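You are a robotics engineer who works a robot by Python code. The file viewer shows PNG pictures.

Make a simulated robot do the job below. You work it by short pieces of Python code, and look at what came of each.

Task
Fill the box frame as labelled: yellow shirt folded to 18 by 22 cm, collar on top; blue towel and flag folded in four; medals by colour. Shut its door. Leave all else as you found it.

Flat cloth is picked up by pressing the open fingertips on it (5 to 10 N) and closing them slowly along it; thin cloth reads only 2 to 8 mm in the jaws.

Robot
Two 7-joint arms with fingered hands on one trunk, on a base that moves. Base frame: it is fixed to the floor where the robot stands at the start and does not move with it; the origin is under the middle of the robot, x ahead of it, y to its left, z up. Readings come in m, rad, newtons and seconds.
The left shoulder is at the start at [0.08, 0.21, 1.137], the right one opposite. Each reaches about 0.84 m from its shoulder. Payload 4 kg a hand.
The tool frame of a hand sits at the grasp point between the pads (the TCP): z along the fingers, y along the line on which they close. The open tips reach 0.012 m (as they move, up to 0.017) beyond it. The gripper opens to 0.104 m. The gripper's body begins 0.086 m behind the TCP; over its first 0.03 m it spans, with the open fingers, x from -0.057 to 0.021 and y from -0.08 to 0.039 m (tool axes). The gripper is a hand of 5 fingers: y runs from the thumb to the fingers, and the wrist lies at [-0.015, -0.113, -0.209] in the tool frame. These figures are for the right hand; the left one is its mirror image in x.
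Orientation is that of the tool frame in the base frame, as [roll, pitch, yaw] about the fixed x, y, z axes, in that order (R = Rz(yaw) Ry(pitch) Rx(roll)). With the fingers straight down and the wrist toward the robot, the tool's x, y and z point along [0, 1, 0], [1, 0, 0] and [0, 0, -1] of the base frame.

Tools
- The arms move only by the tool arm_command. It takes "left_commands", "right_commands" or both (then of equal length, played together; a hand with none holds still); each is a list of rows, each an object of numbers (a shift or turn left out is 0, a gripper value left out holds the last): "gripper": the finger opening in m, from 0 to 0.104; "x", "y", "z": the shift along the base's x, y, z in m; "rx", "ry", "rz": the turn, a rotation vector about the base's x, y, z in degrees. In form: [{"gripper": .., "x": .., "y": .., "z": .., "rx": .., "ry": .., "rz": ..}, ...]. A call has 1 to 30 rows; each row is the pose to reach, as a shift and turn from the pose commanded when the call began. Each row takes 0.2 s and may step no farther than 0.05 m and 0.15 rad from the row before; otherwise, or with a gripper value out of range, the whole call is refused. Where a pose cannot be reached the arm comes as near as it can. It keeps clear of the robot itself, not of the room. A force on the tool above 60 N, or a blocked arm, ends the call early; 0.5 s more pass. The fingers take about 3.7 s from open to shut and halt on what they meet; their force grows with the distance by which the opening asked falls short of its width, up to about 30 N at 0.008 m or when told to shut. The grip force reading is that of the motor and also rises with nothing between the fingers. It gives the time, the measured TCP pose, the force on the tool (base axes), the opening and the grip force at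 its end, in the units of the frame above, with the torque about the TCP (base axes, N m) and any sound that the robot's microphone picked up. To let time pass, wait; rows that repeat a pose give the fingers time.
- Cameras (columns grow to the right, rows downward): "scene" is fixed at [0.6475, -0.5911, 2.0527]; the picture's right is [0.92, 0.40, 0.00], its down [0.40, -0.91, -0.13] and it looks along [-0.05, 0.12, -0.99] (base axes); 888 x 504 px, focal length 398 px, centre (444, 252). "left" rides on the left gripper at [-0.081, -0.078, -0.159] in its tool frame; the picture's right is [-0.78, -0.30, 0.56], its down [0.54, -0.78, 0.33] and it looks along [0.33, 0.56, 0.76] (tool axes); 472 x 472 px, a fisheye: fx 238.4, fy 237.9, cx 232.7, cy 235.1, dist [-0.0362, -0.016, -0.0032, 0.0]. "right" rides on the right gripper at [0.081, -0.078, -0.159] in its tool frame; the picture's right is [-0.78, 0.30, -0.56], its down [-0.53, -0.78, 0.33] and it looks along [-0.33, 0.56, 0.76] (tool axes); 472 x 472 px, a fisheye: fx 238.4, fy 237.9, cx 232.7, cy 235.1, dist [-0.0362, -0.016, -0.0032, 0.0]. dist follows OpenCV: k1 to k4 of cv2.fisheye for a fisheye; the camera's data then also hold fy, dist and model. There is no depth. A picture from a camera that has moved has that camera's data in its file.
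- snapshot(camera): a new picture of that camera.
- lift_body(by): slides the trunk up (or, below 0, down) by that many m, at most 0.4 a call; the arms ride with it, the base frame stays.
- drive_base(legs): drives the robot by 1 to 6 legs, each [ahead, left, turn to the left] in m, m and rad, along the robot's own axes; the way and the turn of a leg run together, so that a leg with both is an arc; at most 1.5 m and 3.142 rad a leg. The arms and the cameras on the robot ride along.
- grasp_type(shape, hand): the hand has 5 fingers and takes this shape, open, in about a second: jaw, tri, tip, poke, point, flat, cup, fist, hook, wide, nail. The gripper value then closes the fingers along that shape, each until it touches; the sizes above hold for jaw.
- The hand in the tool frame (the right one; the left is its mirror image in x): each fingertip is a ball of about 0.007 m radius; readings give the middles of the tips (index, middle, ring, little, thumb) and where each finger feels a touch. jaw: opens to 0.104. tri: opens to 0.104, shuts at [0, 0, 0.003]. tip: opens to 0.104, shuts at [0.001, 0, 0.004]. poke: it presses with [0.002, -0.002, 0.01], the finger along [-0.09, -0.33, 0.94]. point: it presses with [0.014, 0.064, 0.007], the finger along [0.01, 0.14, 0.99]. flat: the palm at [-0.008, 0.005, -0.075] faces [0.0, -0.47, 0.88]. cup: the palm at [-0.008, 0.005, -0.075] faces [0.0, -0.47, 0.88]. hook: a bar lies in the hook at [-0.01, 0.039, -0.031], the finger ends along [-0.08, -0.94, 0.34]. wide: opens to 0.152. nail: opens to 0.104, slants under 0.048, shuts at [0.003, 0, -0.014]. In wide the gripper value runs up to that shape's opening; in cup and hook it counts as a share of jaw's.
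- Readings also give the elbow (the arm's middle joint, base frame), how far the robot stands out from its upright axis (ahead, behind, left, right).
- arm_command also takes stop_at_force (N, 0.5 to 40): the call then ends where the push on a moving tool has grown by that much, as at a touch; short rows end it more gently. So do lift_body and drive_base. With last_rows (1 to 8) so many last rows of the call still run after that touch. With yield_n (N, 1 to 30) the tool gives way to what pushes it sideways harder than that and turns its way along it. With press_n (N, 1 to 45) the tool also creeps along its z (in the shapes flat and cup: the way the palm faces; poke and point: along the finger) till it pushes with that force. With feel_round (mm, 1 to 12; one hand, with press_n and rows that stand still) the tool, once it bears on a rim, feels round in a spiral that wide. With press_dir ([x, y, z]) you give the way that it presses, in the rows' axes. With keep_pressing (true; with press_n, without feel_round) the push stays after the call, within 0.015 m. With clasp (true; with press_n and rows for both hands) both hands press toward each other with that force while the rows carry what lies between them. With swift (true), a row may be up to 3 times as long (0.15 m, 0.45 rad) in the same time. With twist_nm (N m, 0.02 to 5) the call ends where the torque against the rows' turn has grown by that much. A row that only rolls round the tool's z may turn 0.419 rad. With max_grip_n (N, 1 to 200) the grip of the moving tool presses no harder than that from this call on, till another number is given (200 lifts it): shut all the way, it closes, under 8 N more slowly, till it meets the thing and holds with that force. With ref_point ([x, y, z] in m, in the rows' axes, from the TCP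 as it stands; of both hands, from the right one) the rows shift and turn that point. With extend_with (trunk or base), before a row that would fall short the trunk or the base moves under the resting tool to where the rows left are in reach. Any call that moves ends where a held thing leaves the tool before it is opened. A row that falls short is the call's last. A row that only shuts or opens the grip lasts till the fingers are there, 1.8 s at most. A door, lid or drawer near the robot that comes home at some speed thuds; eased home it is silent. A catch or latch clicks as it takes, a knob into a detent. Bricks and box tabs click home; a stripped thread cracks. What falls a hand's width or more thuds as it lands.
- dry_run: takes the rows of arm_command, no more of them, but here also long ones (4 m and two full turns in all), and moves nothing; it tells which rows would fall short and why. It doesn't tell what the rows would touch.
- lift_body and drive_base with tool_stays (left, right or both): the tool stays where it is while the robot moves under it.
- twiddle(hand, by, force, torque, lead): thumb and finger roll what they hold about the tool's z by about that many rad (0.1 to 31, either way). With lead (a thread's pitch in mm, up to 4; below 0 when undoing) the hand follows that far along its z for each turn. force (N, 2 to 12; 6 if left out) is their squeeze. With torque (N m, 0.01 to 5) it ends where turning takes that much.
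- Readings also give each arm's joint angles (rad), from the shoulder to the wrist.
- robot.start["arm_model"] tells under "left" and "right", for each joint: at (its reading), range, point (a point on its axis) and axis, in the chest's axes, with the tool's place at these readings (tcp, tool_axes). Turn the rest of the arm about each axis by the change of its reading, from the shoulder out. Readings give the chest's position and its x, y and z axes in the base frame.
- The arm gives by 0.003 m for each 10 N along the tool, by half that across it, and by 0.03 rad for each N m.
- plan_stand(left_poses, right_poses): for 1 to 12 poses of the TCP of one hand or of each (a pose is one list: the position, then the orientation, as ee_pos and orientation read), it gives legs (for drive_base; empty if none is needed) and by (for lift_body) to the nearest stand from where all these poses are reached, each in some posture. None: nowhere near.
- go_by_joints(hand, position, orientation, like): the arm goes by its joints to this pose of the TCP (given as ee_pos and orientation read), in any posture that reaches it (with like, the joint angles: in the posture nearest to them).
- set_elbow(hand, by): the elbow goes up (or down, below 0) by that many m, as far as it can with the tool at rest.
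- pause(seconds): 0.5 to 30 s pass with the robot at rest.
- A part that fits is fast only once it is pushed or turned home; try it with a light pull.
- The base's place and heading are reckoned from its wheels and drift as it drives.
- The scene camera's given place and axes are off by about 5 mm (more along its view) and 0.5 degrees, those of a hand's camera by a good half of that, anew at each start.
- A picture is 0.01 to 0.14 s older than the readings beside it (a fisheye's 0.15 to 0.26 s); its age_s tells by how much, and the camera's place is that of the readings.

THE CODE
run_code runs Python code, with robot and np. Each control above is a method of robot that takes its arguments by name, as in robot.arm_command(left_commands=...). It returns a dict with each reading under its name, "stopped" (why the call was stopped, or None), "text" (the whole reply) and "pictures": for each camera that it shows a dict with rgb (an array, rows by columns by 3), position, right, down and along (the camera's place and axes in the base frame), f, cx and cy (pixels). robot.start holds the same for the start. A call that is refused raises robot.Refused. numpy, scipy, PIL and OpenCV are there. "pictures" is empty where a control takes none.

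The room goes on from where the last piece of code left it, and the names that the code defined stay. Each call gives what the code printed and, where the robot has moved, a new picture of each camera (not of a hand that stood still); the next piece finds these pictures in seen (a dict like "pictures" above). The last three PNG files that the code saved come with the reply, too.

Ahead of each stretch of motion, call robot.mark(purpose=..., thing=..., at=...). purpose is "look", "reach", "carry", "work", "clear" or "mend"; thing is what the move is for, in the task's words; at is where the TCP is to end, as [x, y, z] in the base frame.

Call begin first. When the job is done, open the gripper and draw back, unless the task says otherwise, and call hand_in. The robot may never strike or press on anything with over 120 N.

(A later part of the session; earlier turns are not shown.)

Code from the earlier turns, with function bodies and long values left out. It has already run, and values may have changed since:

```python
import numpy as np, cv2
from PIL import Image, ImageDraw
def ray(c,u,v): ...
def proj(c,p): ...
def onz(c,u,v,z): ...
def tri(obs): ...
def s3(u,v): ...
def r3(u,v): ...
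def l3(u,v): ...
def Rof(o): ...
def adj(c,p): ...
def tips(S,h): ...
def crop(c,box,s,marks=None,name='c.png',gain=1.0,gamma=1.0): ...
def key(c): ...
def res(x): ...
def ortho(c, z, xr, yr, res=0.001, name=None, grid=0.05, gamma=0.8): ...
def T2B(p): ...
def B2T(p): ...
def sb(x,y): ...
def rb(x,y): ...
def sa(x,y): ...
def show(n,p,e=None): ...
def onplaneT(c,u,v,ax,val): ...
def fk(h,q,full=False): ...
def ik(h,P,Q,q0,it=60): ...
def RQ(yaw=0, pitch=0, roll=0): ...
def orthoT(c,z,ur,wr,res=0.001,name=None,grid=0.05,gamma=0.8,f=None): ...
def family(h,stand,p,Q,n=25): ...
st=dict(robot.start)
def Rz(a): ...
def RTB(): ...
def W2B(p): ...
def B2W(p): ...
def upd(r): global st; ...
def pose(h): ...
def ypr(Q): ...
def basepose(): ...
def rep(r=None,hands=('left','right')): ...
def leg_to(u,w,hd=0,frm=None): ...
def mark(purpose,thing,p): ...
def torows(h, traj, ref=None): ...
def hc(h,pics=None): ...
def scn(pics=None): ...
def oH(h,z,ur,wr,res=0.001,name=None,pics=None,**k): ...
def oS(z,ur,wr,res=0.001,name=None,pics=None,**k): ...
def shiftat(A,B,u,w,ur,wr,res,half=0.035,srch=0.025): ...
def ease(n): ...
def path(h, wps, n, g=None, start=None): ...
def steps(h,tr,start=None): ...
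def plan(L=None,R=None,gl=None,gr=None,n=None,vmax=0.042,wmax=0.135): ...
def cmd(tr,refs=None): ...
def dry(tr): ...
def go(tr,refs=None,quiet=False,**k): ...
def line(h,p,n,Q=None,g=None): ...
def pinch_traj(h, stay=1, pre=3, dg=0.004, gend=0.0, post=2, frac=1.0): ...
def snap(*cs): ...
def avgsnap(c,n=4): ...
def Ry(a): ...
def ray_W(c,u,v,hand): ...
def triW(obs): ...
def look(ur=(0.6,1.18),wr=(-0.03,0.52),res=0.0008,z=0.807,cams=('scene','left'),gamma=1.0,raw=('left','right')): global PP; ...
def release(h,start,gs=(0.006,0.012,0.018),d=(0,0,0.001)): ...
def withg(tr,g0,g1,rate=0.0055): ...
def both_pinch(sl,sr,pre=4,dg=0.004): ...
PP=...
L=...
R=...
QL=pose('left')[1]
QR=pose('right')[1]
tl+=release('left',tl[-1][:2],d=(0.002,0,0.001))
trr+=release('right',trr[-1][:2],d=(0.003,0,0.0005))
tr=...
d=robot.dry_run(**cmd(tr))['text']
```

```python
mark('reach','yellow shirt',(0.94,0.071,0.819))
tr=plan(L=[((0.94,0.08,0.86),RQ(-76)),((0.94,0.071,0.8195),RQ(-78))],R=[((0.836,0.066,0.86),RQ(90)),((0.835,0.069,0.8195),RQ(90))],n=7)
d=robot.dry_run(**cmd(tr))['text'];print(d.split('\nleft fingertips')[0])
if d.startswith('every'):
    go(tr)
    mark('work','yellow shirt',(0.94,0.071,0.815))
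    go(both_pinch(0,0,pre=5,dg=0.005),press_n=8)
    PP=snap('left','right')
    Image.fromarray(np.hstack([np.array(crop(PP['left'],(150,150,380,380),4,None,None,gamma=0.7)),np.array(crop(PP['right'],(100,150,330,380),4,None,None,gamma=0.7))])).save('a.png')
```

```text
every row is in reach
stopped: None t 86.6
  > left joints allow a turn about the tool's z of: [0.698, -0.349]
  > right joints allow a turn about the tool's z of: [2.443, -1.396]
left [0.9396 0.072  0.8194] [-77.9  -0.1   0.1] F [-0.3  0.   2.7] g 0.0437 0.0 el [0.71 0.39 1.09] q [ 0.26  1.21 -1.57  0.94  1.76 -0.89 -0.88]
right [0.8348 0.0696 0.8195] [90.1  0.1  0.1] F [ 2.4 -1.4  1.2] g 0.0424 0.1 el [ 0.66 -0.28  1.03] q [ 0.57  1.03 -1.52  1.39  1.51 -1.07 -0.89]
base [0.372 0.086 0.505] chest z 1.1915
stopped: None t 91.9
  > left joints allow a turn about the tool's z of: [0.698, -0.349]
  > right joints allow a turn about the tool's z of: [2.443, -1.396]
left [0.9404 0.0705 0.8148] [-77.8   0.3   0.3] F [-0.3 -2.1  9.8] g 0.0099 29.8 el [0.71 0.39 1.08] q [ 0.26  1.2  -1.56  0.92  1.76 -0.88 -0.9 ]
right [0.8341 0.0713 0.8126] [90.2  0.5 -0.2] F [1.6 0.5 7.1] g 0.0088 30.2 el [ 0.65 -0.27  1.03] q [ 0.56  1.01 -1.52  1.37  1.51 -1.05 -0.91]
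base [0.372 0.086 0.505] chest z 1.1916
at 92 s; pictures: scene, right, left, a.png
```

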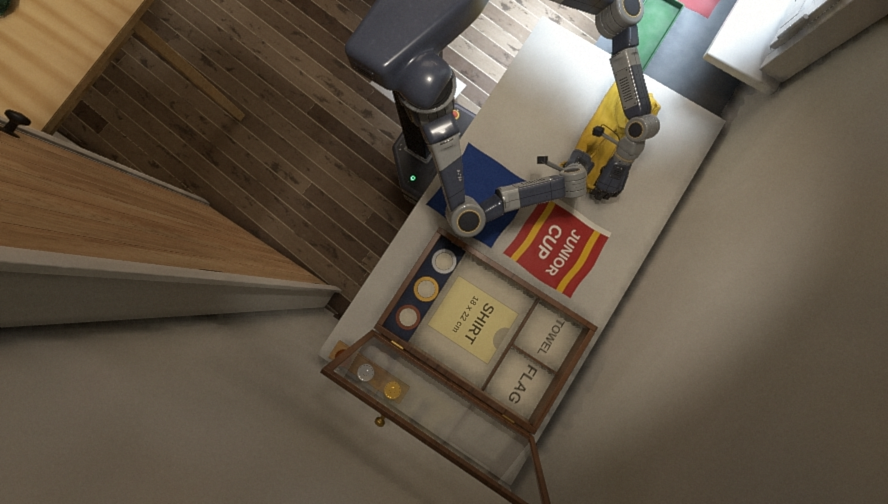

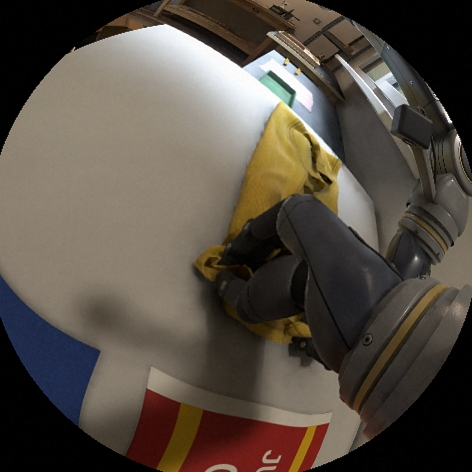

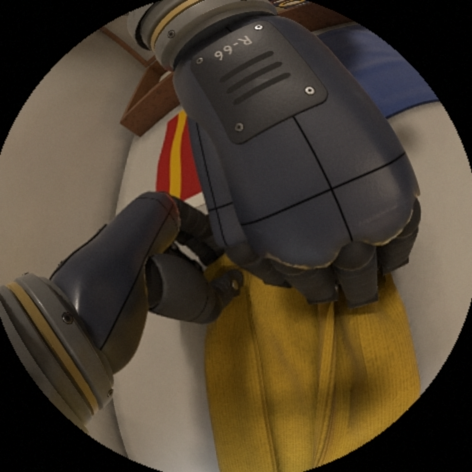

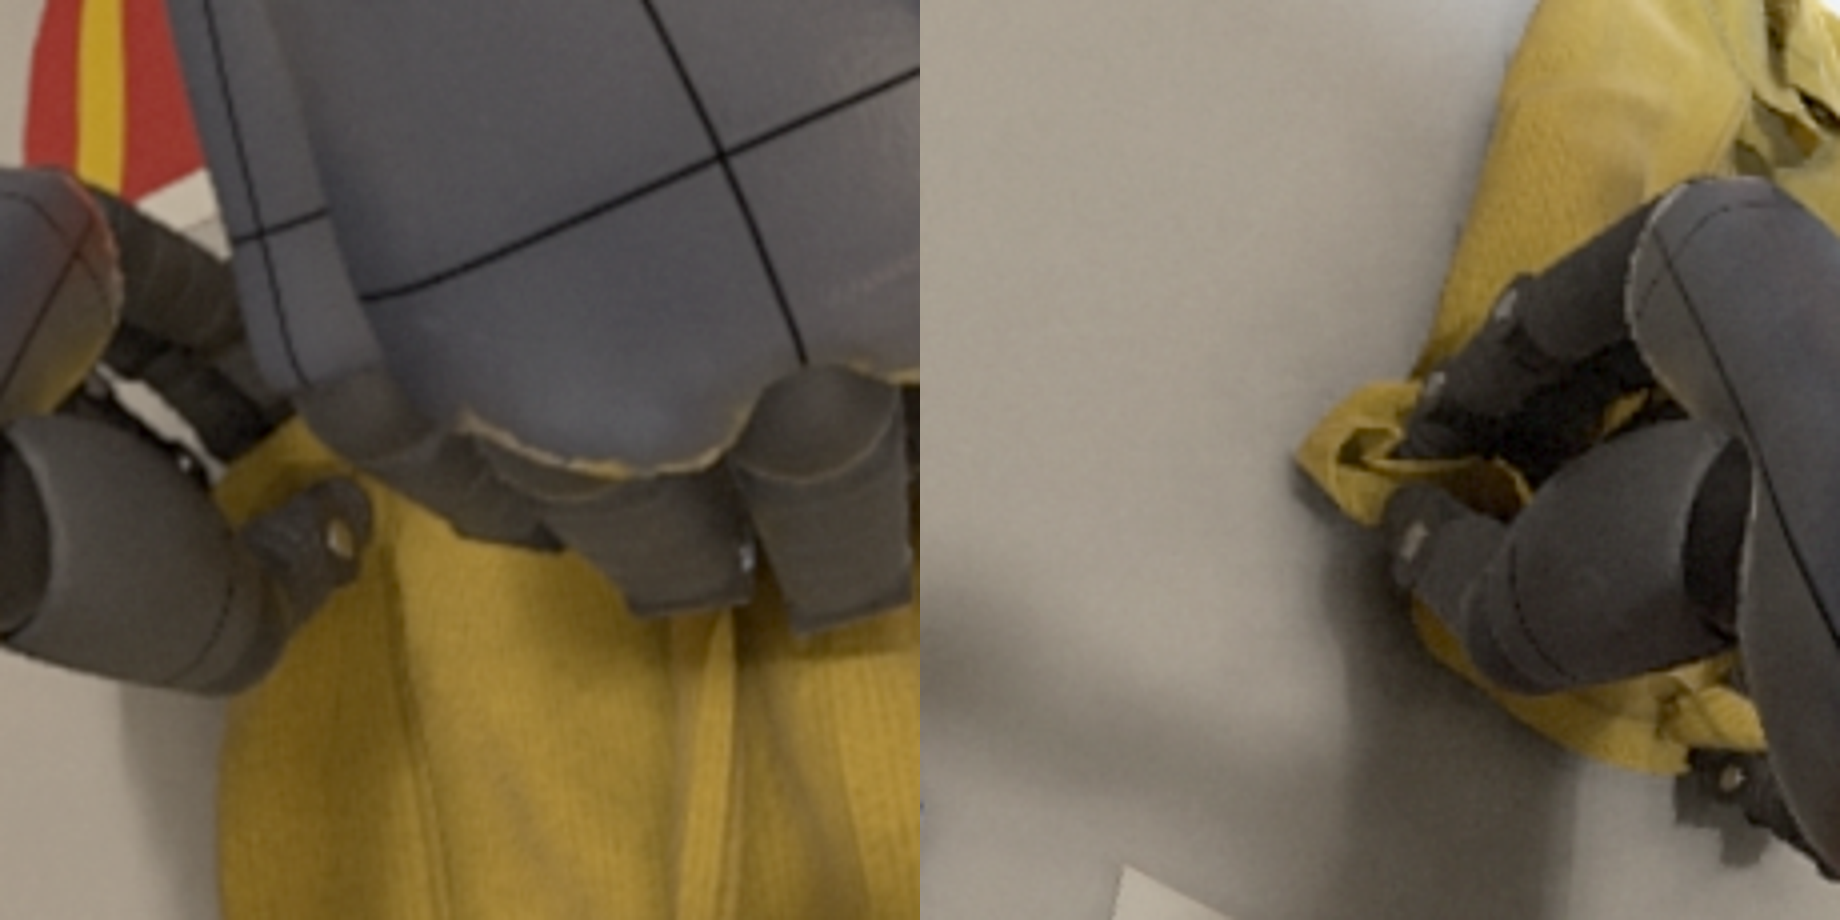

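```python
mark('work','yellow shirt',(0.94,0.12,0.965))
prof=[(0.05,0.85),(0.0,0.88),(0.03,0.93),(0.12,0.965)]
L=[((0.94,w,z),RQ(-78)) for w,z in prof];R=[((0.832,w,z-0.001),RQ(90)) for w,z in prof]
tr=plan(L=L,R=R,vmax=0.024)
d=robot.dry_run(**cmd(tr))['text'];print(len(tr['left']),d.split('\nleft fingertips')[0])
if d.startswith('every'):
    go(tr)
    look(ur=(0.7,1.05),wr=(-0.05,0.5),cams=('scene','left'),res=0.0006,z=0.806)
```

```text
16 every row is in reach
stopped: None t 95.9
  > left joints allow a turn about the tool's z of: [1.047, -1.571]
  > right joints allow a turn about the tool's z of: [3.142, -1.396]
left [0.9392 0.1214 0.9616] [-78.3  -0.3  -0.5] F [-0.2 -2.   2.2] g 0.0039 30.0 el [0.71 0.44 1.15] q [ 0.43  1.45 -1.46  1.13  1.84 -1.14 -0.76]
right [0.833  0.1188 0.9593] [89.8 -0.4  0.3] F [ 0.4 -0.8 -0.6] g 0.0026 29.8 el [ 0.71 -0.25  1.11] q [ 0.41  1.3  -1.35  1.48  1.62 -1.22 -0.58]
base [0.372 0.086 0.505] chest z 1.1922
at 96 s; pictures: scene, right, left, o.png, b.png
```

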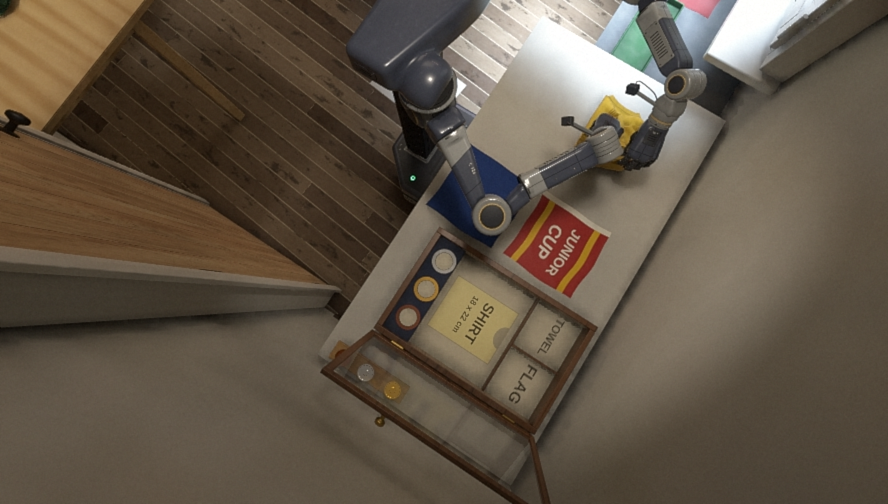

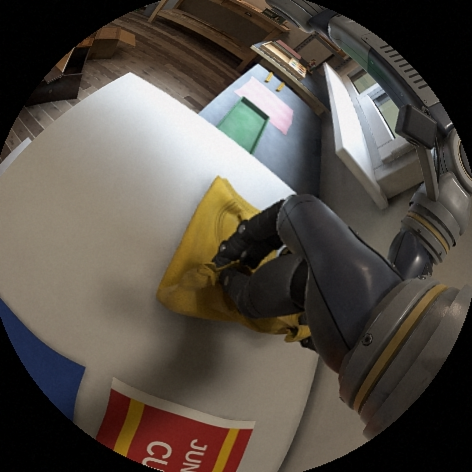

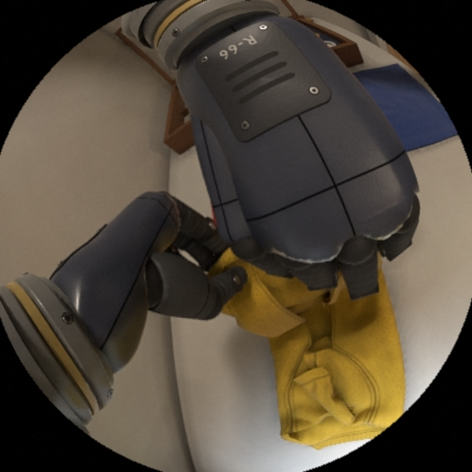

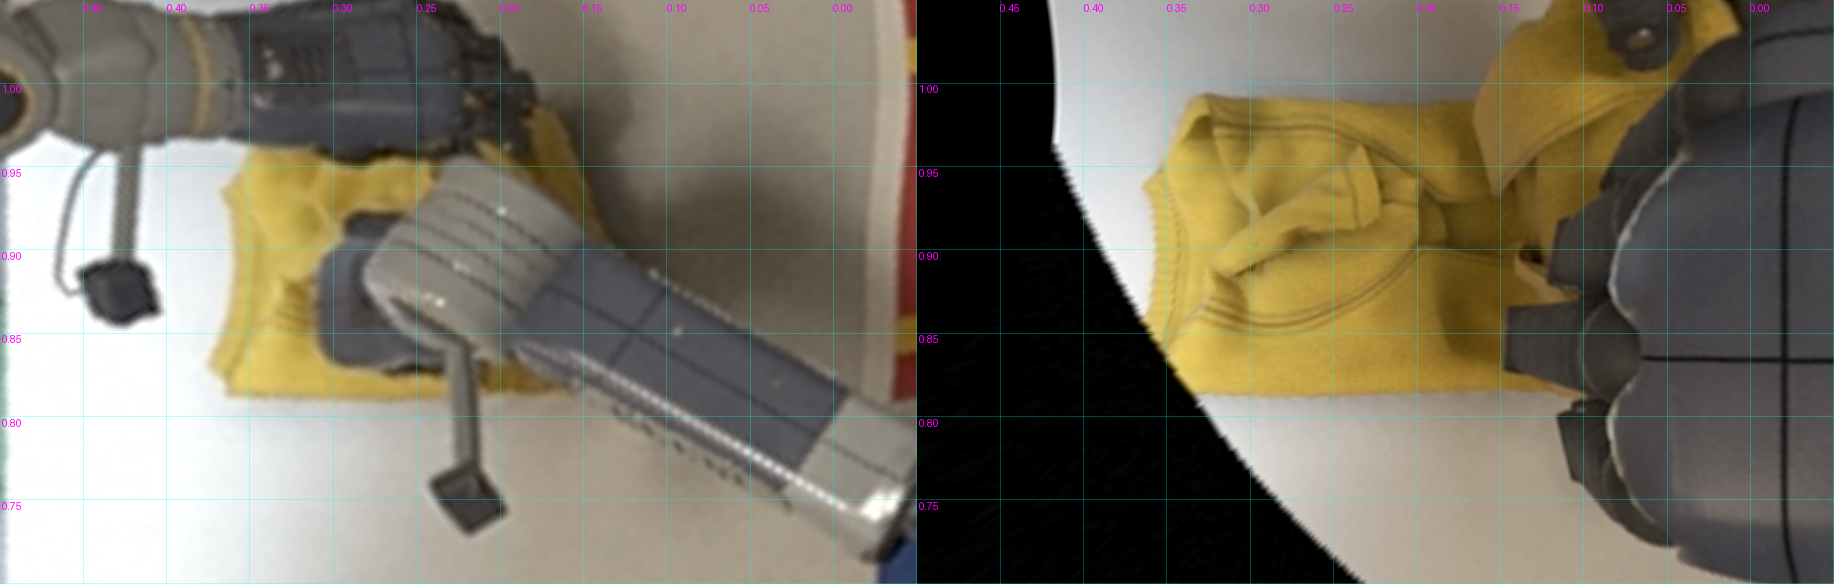

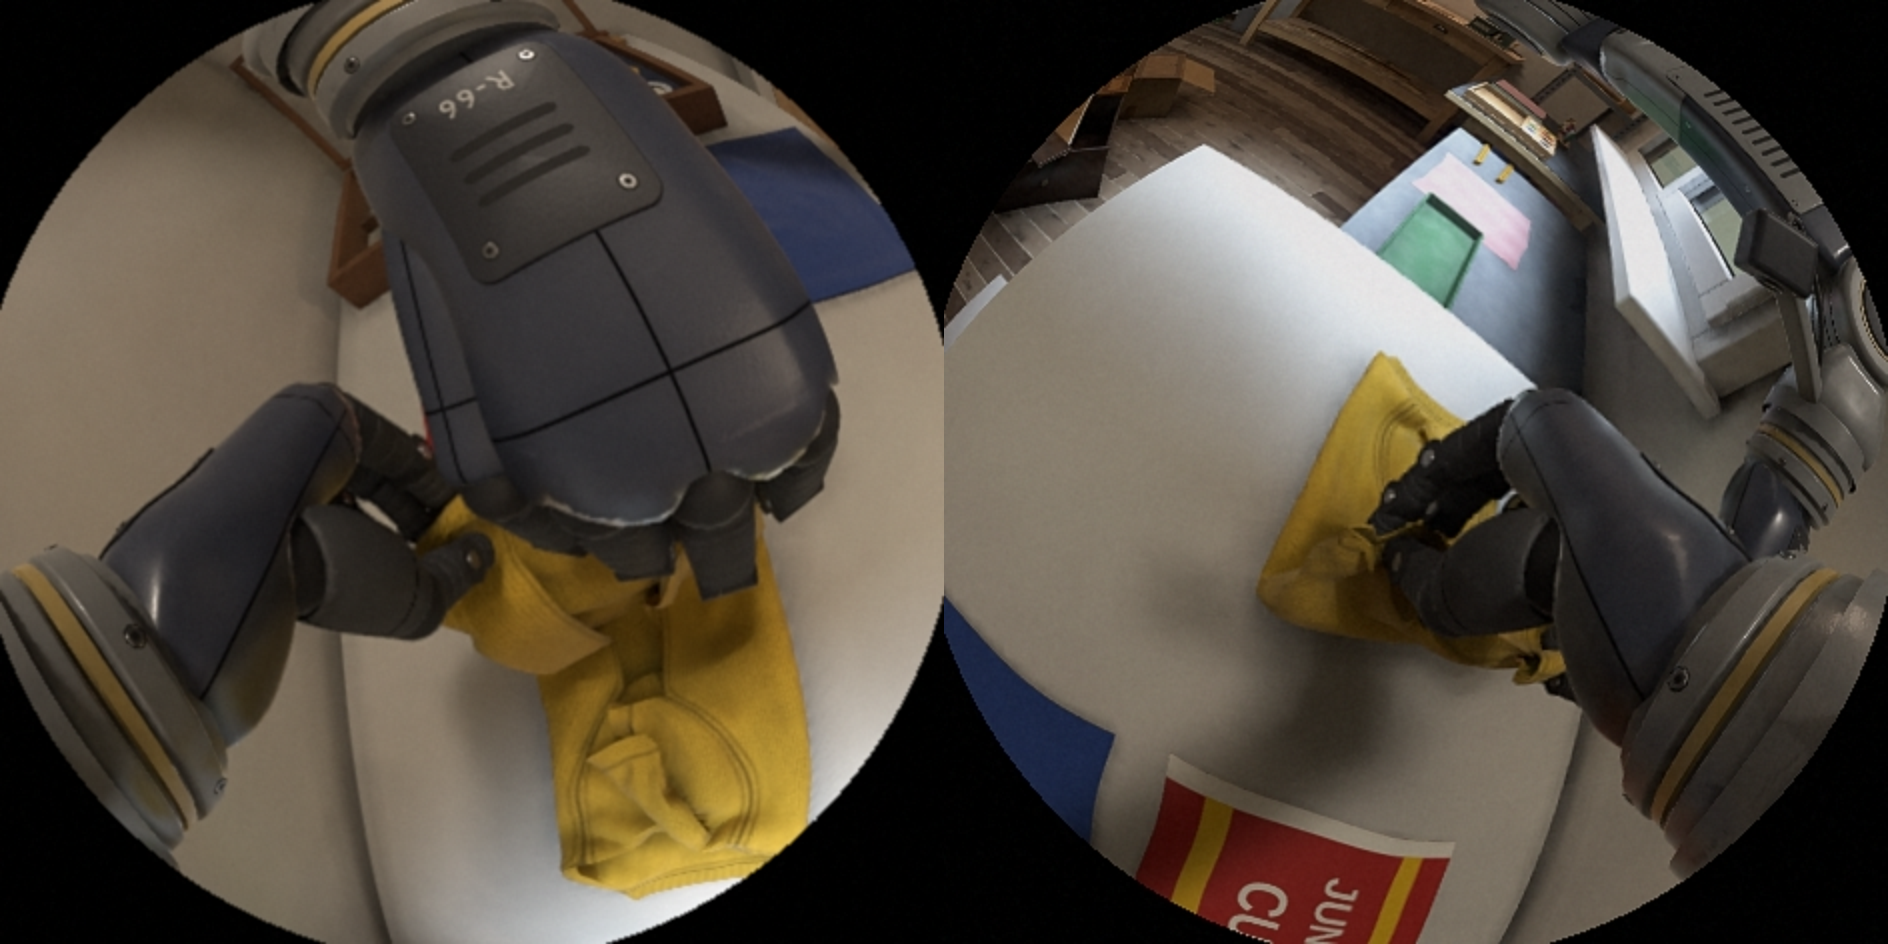

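```python
mark('work','yellow shirt',(0.947,0.283,0.85))
prof=[(0.195,0.938,0.003),(0.255,0.89,0.006),(0.283,0.85,0.008)]
L=[((0.94+du,w,z),RQ(-78)) for w,z,du in prof];R=[((0.832+du,w,z-0.003),RQ(90)) for w,z,du in prof]
tr=plan(L=L,R=R,vmax=0.024)
d=robot.dry_run(**cmd(tr))['text'];print(len(tr['left']),d.split('\nleft fingertips')[0])
if d.startswith('every'):
    go(tr)
    look(ur=(0.72,1.05),wr=(0.05,0.45),cams=('scene','right'),res=0.0005,z=0.812)
```

```text
12 every row is in reach
stopped: None t 99.5
  > left joints allow a turn about the tool's z of: [0.873, -1.396]
  > right joints allow a turn about the tool's z of: [2.443, -0.698]
left [0.9481 0.2826 0.8499] [-78.3  -0.    0.1] F [ 0.5 -0.3  2.7] g 0.0039 29.8 el [0.65 0.49 1.09] q [ 0.69  1.24 -1.49  0.96  1.86 -1.19 -1.25]
right [0.8406 0.2828 0.8474] [89.9 -0.2 -0. ] F [ 0.4 -0.3 -0.5] g 0.0026 29.8 el [ 0.73 -0.1   1.08] q [-0.13  1.18 -1.4   0.96  1.51 -0.93 -0.62]
base [0.372 0.086 0.505] chest z 1.1913
at 100 s; pictures: scene, right, left, o.png, b.png
```

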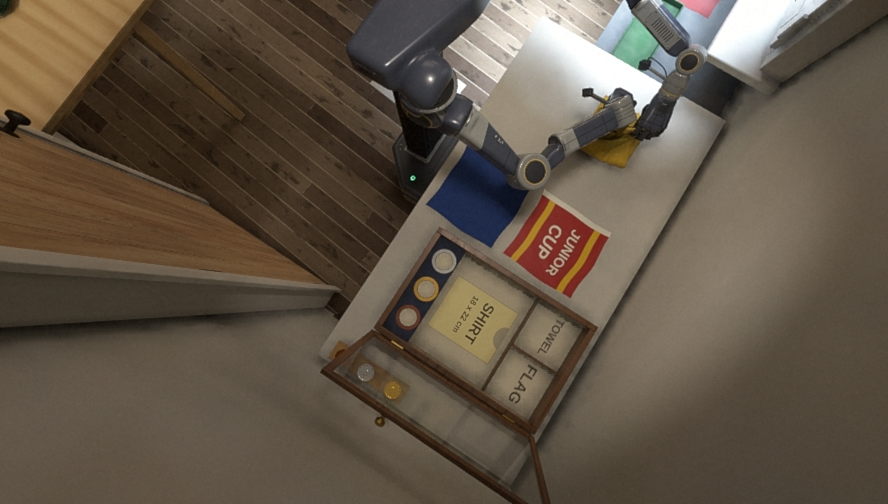

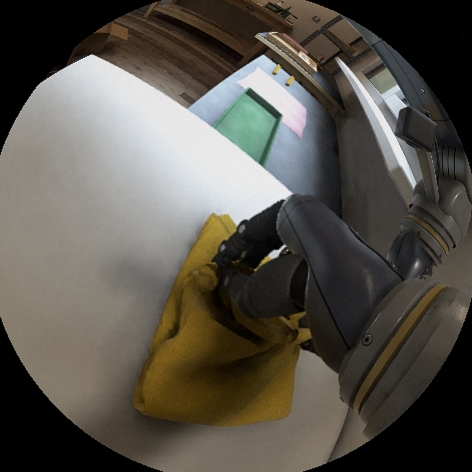

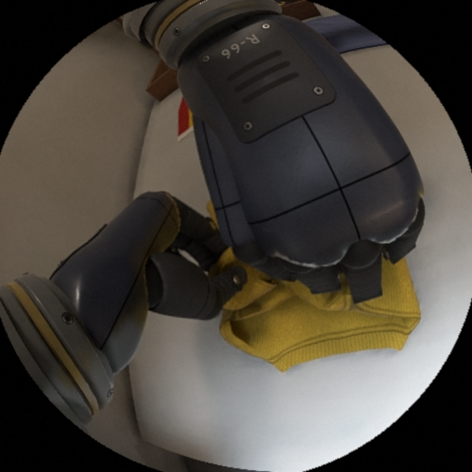

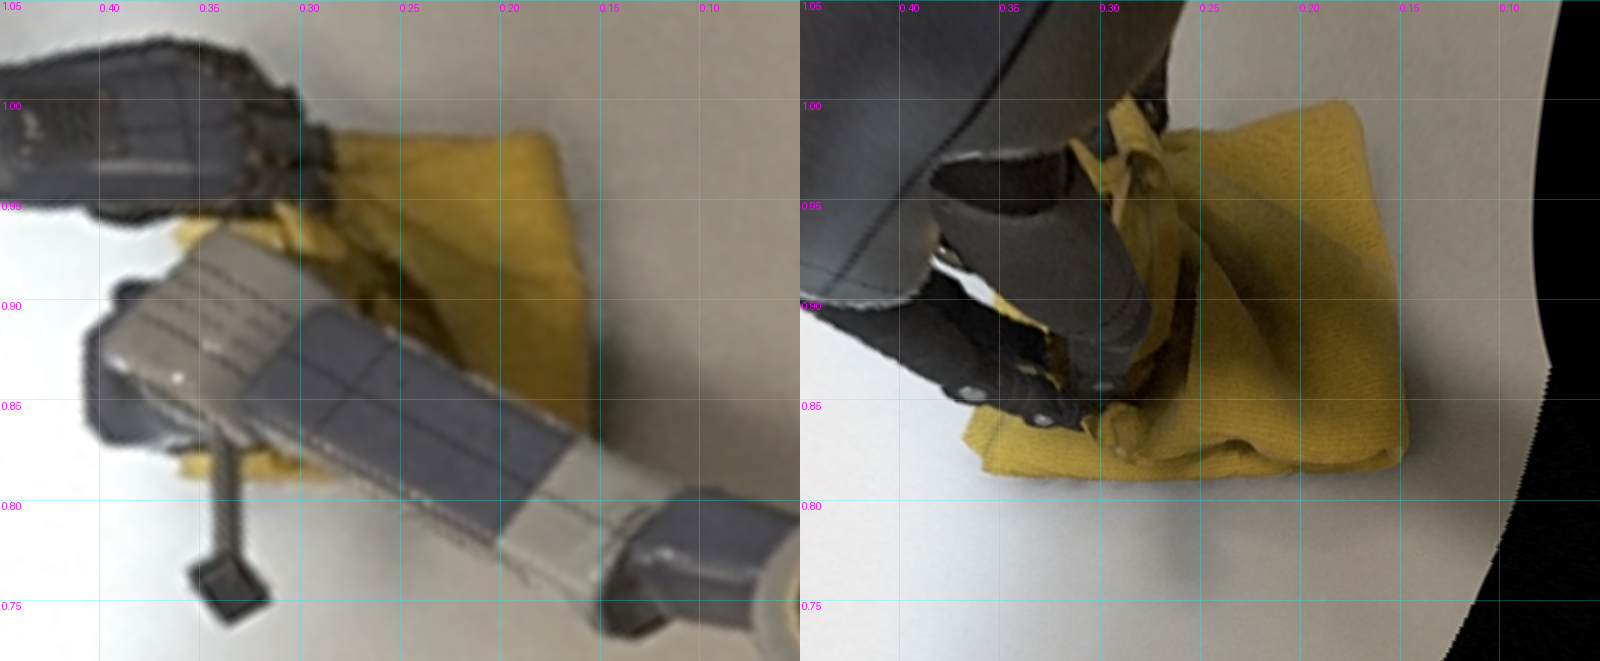

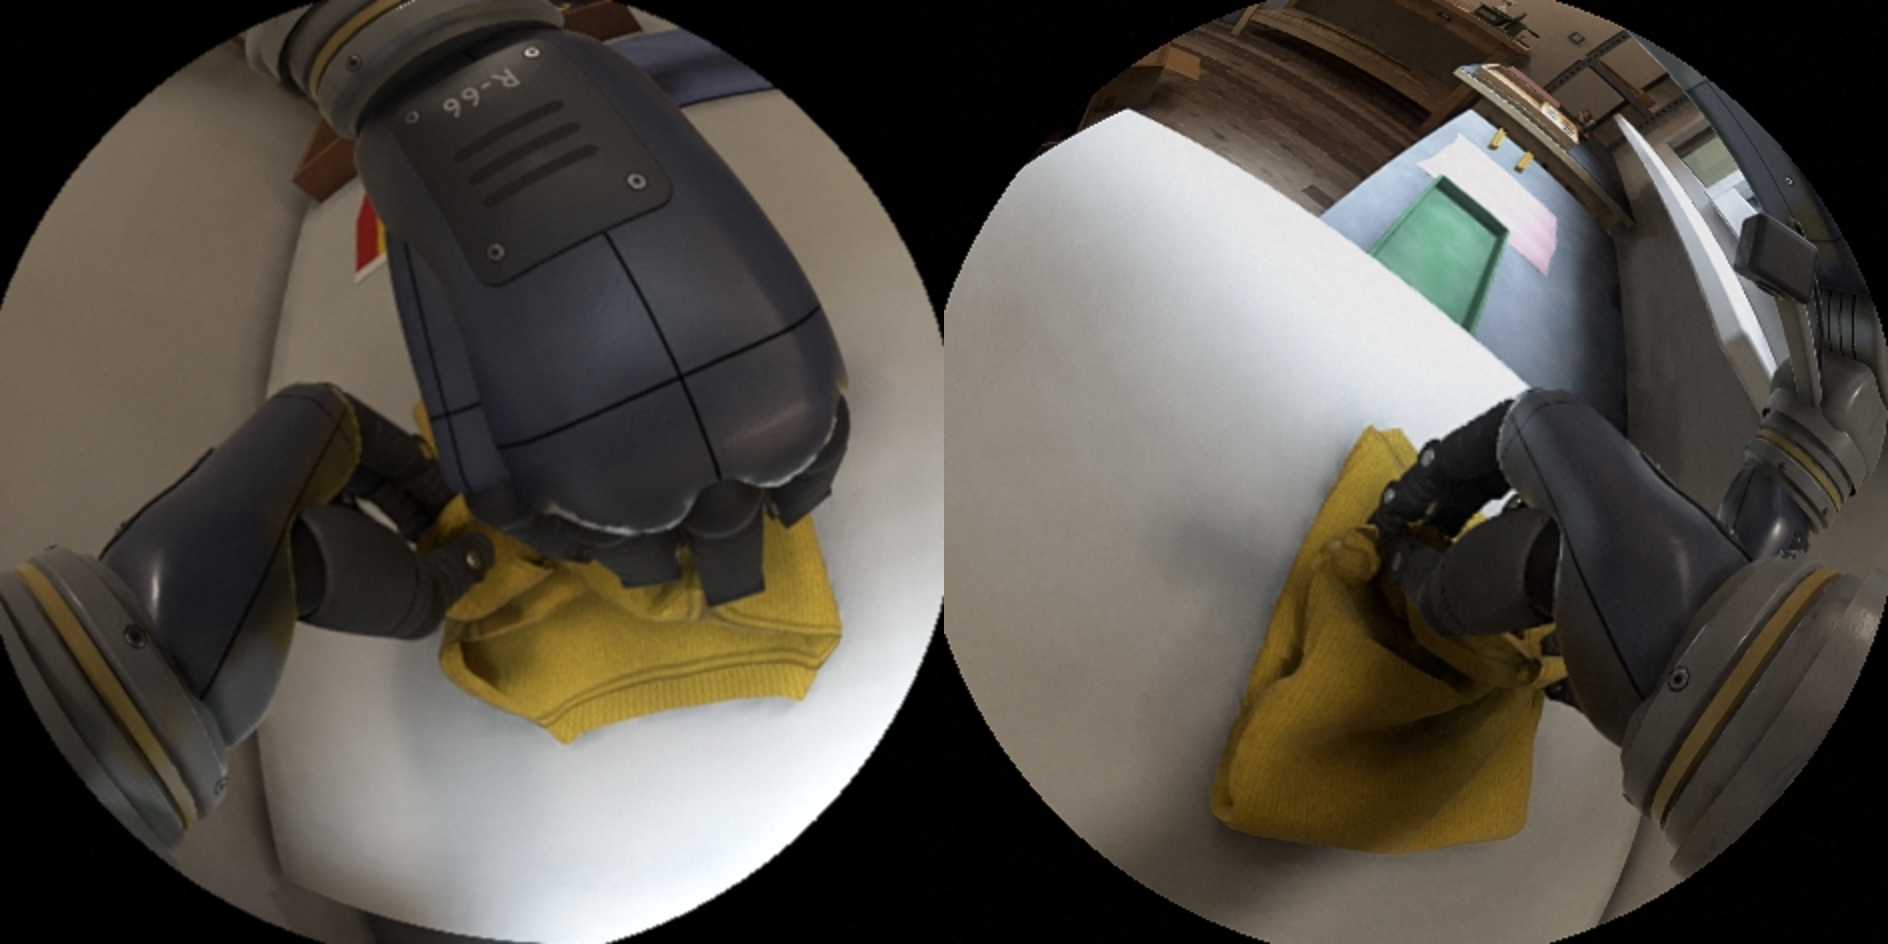

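```python
QL=pose('left')[1];QR=pose('right')[1]
tl=path('left',[((0.95,0.272,0.84),QL)],3);trr=path('right',[((0.838,0.284,0.838),QR)],3)
tl+=release('left',tl[-1][:2],gs=(0.009,0.0145,0.02,0.0255),d=(0,0.003,0.0005));trr+=release('right',trr[-1][:2],gs=(0.009,0.0145,0.02,0.0255),d=(0,0.003,0.0005))
mark('work','yellow shirt',(0.95,0.272,0.84))
go({'left':tl,'right':trr},quiet=True)
mark('clear','yellow shirt',(0.95,0.27,0.915))
tr=plan(L=[((0.95,0.312,0.856),None),((0.95,0.305,0.895),RQ(-80)),((0.95,0.25,0.915),RQ(-85))],R=[((0.838,0.324,0.854),None),((0.825,0.305,0.893),RQ(82)),((0.80,0.20,0.915),RQ(45))],gl=0.05,gr=0.05,vmax=0.03)
d=robot.dry_run(**cmd(tr))['text'];print(len(tr['left']),d.split('\nleft fingertips')[0])
if d.startswith('every'):
    go(tr)
    look(ur=(0.72,1.05),wr=(0.05,0.45),cams=('left','right'),res=0.0005,z=0.82)
```

```text
10 every row is in reach
stopped: None t 103.8
  > left joints allow a turn about the tool's z of: [0.873, -3.84]
  > right joints allow a turn about the tool's z of: [2.793, -2.967]
left [0.9502 0.2494 0.9152] [-84.9   0.1   0.2] F [-0.3 -1.6  1.1] g 0.0491 0.1 el [0.67 0.48 1.12] q [ 0.61  1.35 -1.42  0.98  1.9  -1.31 -1.22]
right [0.7998 0.1996 0.9161] [45.1  0.4 -0.1] F [ 1.8 -0.6 -0.9] g 0.0494 0.0 el [ 0.73 -0.19  1.11] q [ 0.18  1.3  -1.58  1.7   0.83 -1.13  0.84]
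base [0.372 0.086 0.505] chest z 1.192
at 104 s; pictures: scene, right, left, o.png, b.png
```

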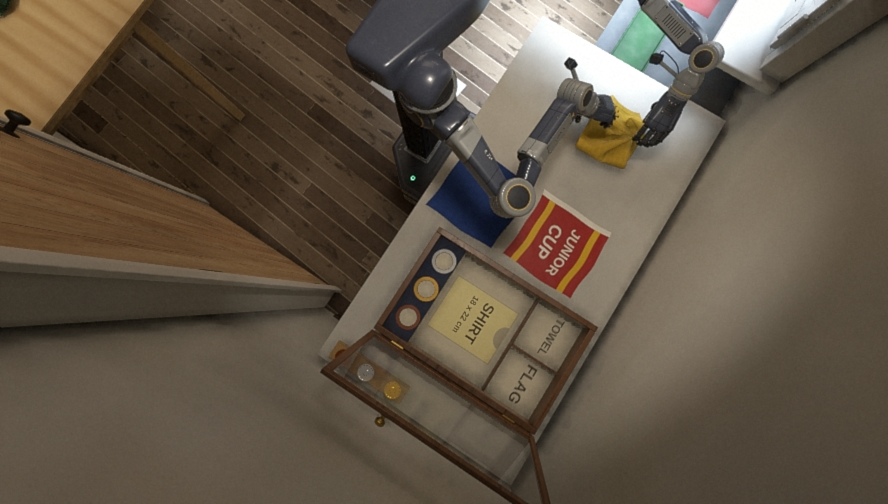

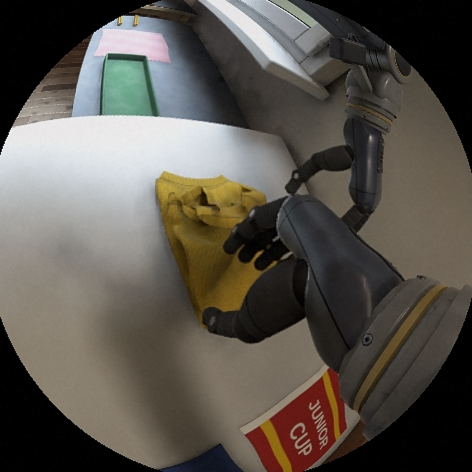

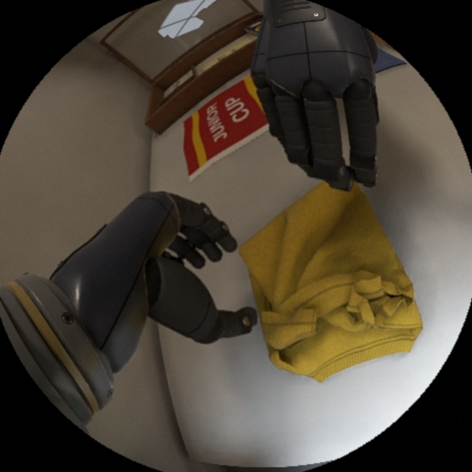

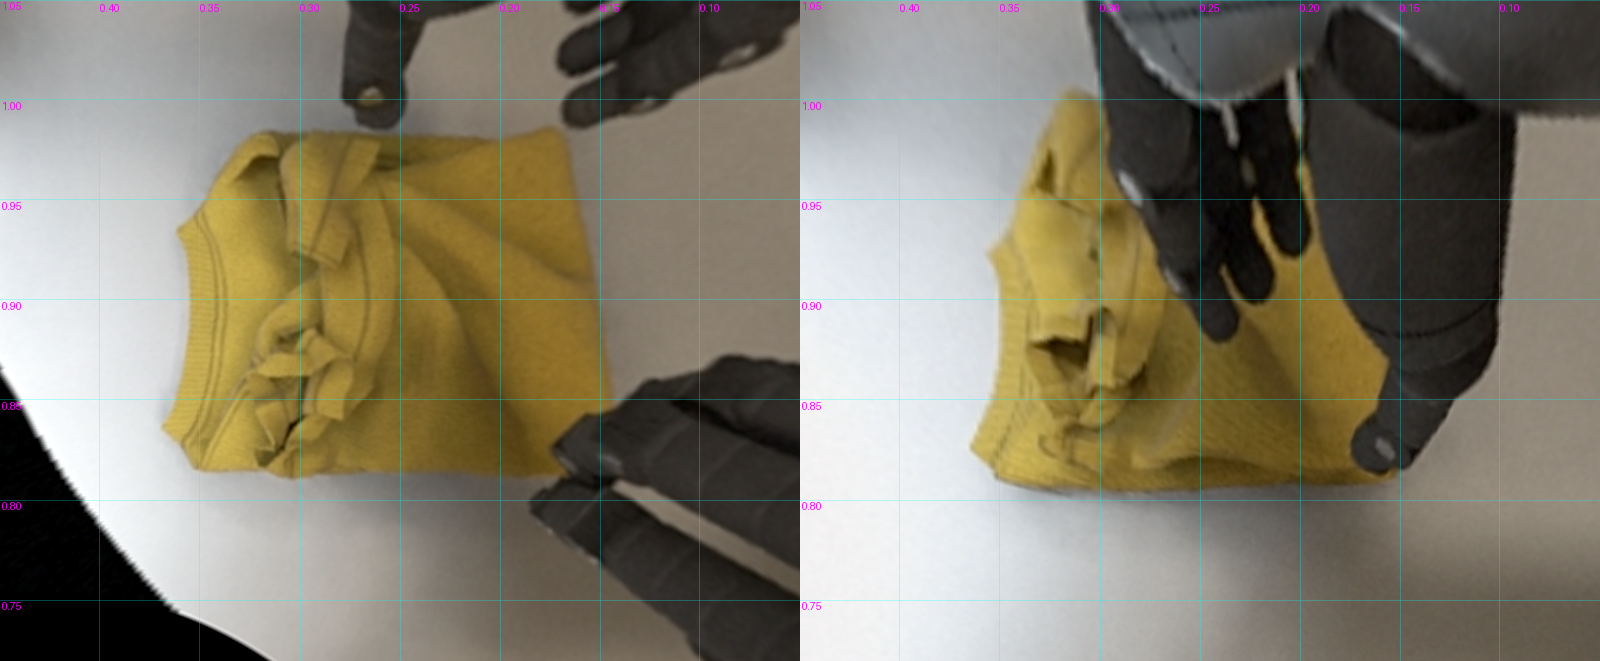

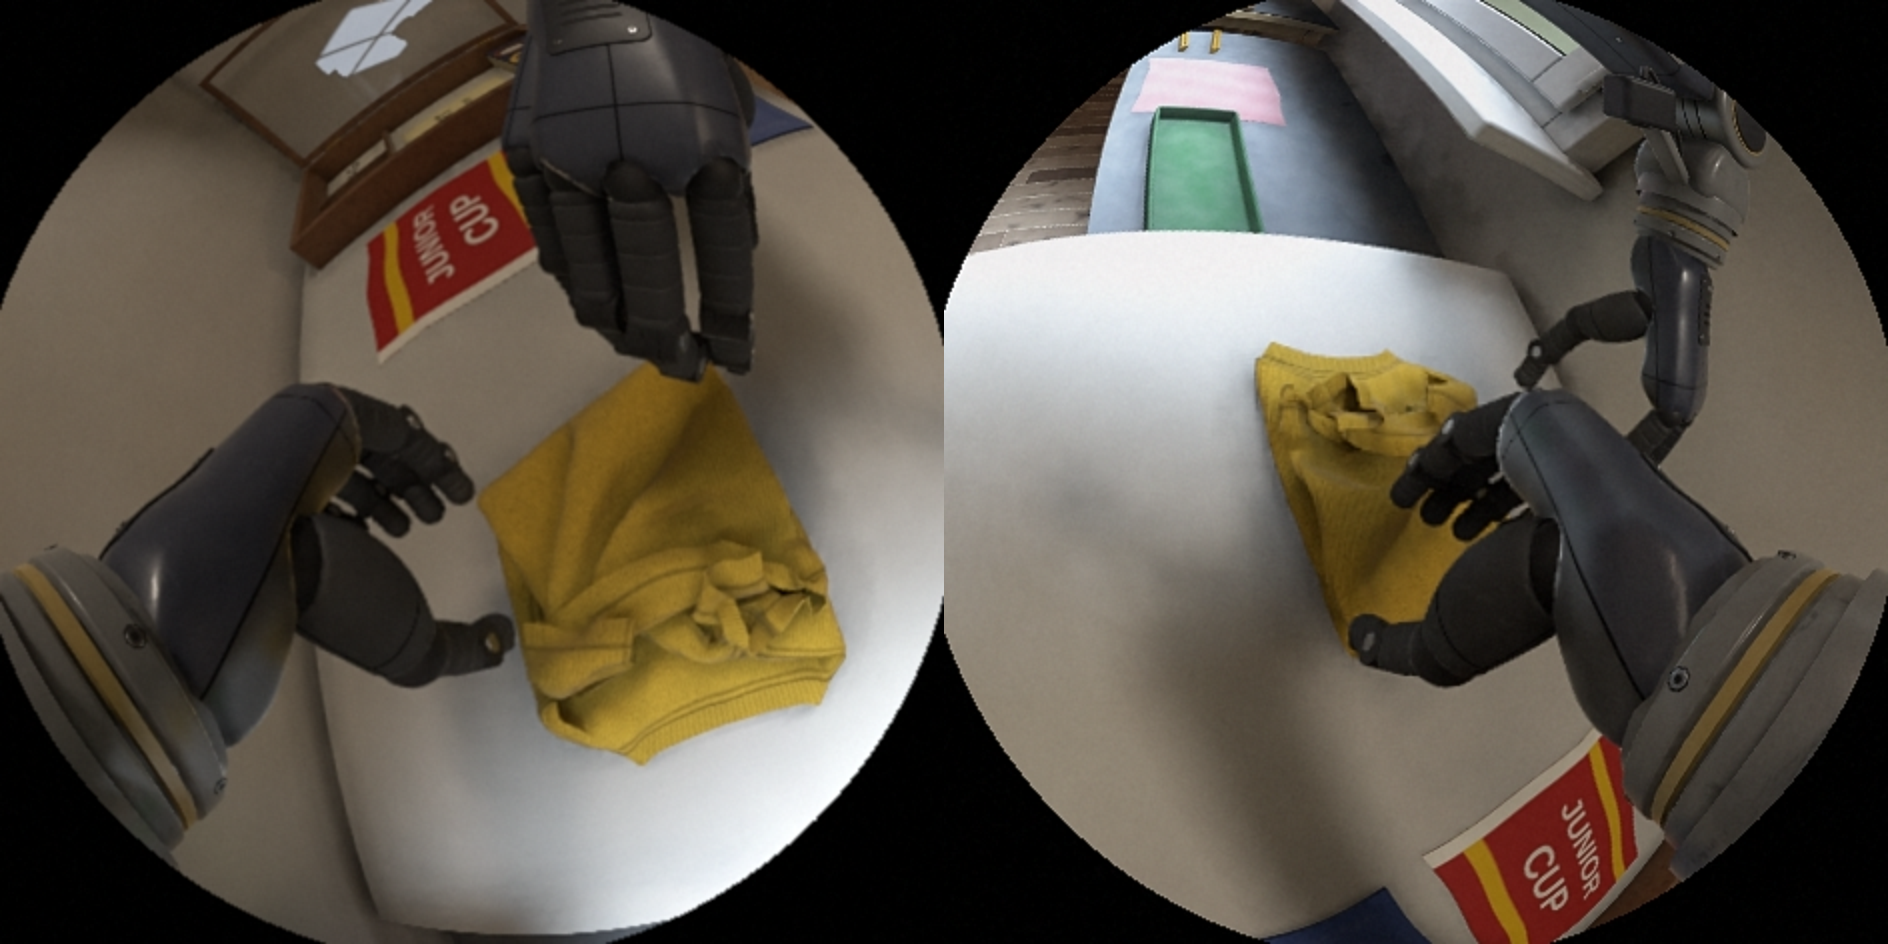

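```python
def spread_traj(h,stay,g1,pre=3,dg=0.005):
    # stay=+1: the fingers stand; -1: the thumb stands
    p0,Q=pose(h);g0=st[h+'_grip_width'];n=int(np.ceil((g1-g0)/dg));tr=[(p0,Q,None)]*pre
    y=Q[:,1].copy();y[2]=0
    for i in range(n):
        g=g0+(g1-g0)*(i+1)/n;tr.append((p0-stay*y*(g-g0)/2,Q,g))
    return tr
def same(a,b):
    while len(a)<len(b):a.append(a[-1])
    while len(b)<len(a):b.append(b[-1])
    return {'left':a,'right':b}
mark('mend','yellow shirt',(0.948,0.285,0.825))
tr=plan(L=[((0.949,0.24,0.87),RQ(-85)),((0.948,0.238,0.826),RQ(-85))],R=[((0.838,0.236,0.872),RQ(82)),((0.842,0.243,0.826),RQ(90))],gl=0.014,gr=0.014,n=8)
d=robot.dry_run(**cmd(tr))['text'];print(len(tr['left']),d.split('\nleft fingertips')[0])
if d.startswith('every'):
    go(tr)
    go(same(spread_traj('left',1,0.096,pre=4),spread_traj('right',-1,0.096,pre=4)),press_n=3)
    look(ur=(0.72,1.05),wr=(0.05,0.45),cams=('left','right'),res=0.0005,z=0.815)
```

```text
8 every row is in reach
stopped: None t 105.9
  > left joints allow a turn about the tool's z of: [0.698, -1.571]
  > right joints allow a turn about the tool's z of: [2.618, -0.873]
left [0.9482 0.2383 0.8268] [-85.2  -0.    0.1] F [-0.5 -1.8  1.1] g 0.0122 4.1 el [0.67 0.46 1.08] q [ 0.56  1.2  -1.48  0.87  1.87 -1.19 -1.35]
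right [0.8422 0.2428 0.8256] [90.  -0.3  0.1] F [ 1.4 -0.3  0.4] g 0.0125 9.8 el [ 0.73 -0.14  1.07] q [-0.    1.16 -1.5   1.04  1.56 -0.89 -0.67]
base [0.372 0.086 0.505] chest z 1.1925
stopped: None t 110.7
  > left joints allow a turn about the tool's z of: [0.698, -1.571]
  > right joints allow a turn about the tool's z of: [2.443, -0.698]
left [0.9441 0.28   0.8243] [-85.2   0.1   0. ] F [ 1.2 -0.8  3.2] g 0.0946 0.1 el [0.66 0.48 1.08] q [ 0.63  1.19 -1.46  0.85  1.86 -1.25 -1.43]
right [0.8426 0.2846 0.8216] [89.9 -0.2  0.1] F [ 0.3 -2.4  0.8] g 0.0962 0.1 el [ 0.73 -0.1   1.07] q [-0.16  1.17 -1.44  0.89  1.57 -0.87 -0.68]
base [0.372 0.086 0.505] chest z 1.1925
at 111 s; pictures: scene, right, left, o.png, b.png
```

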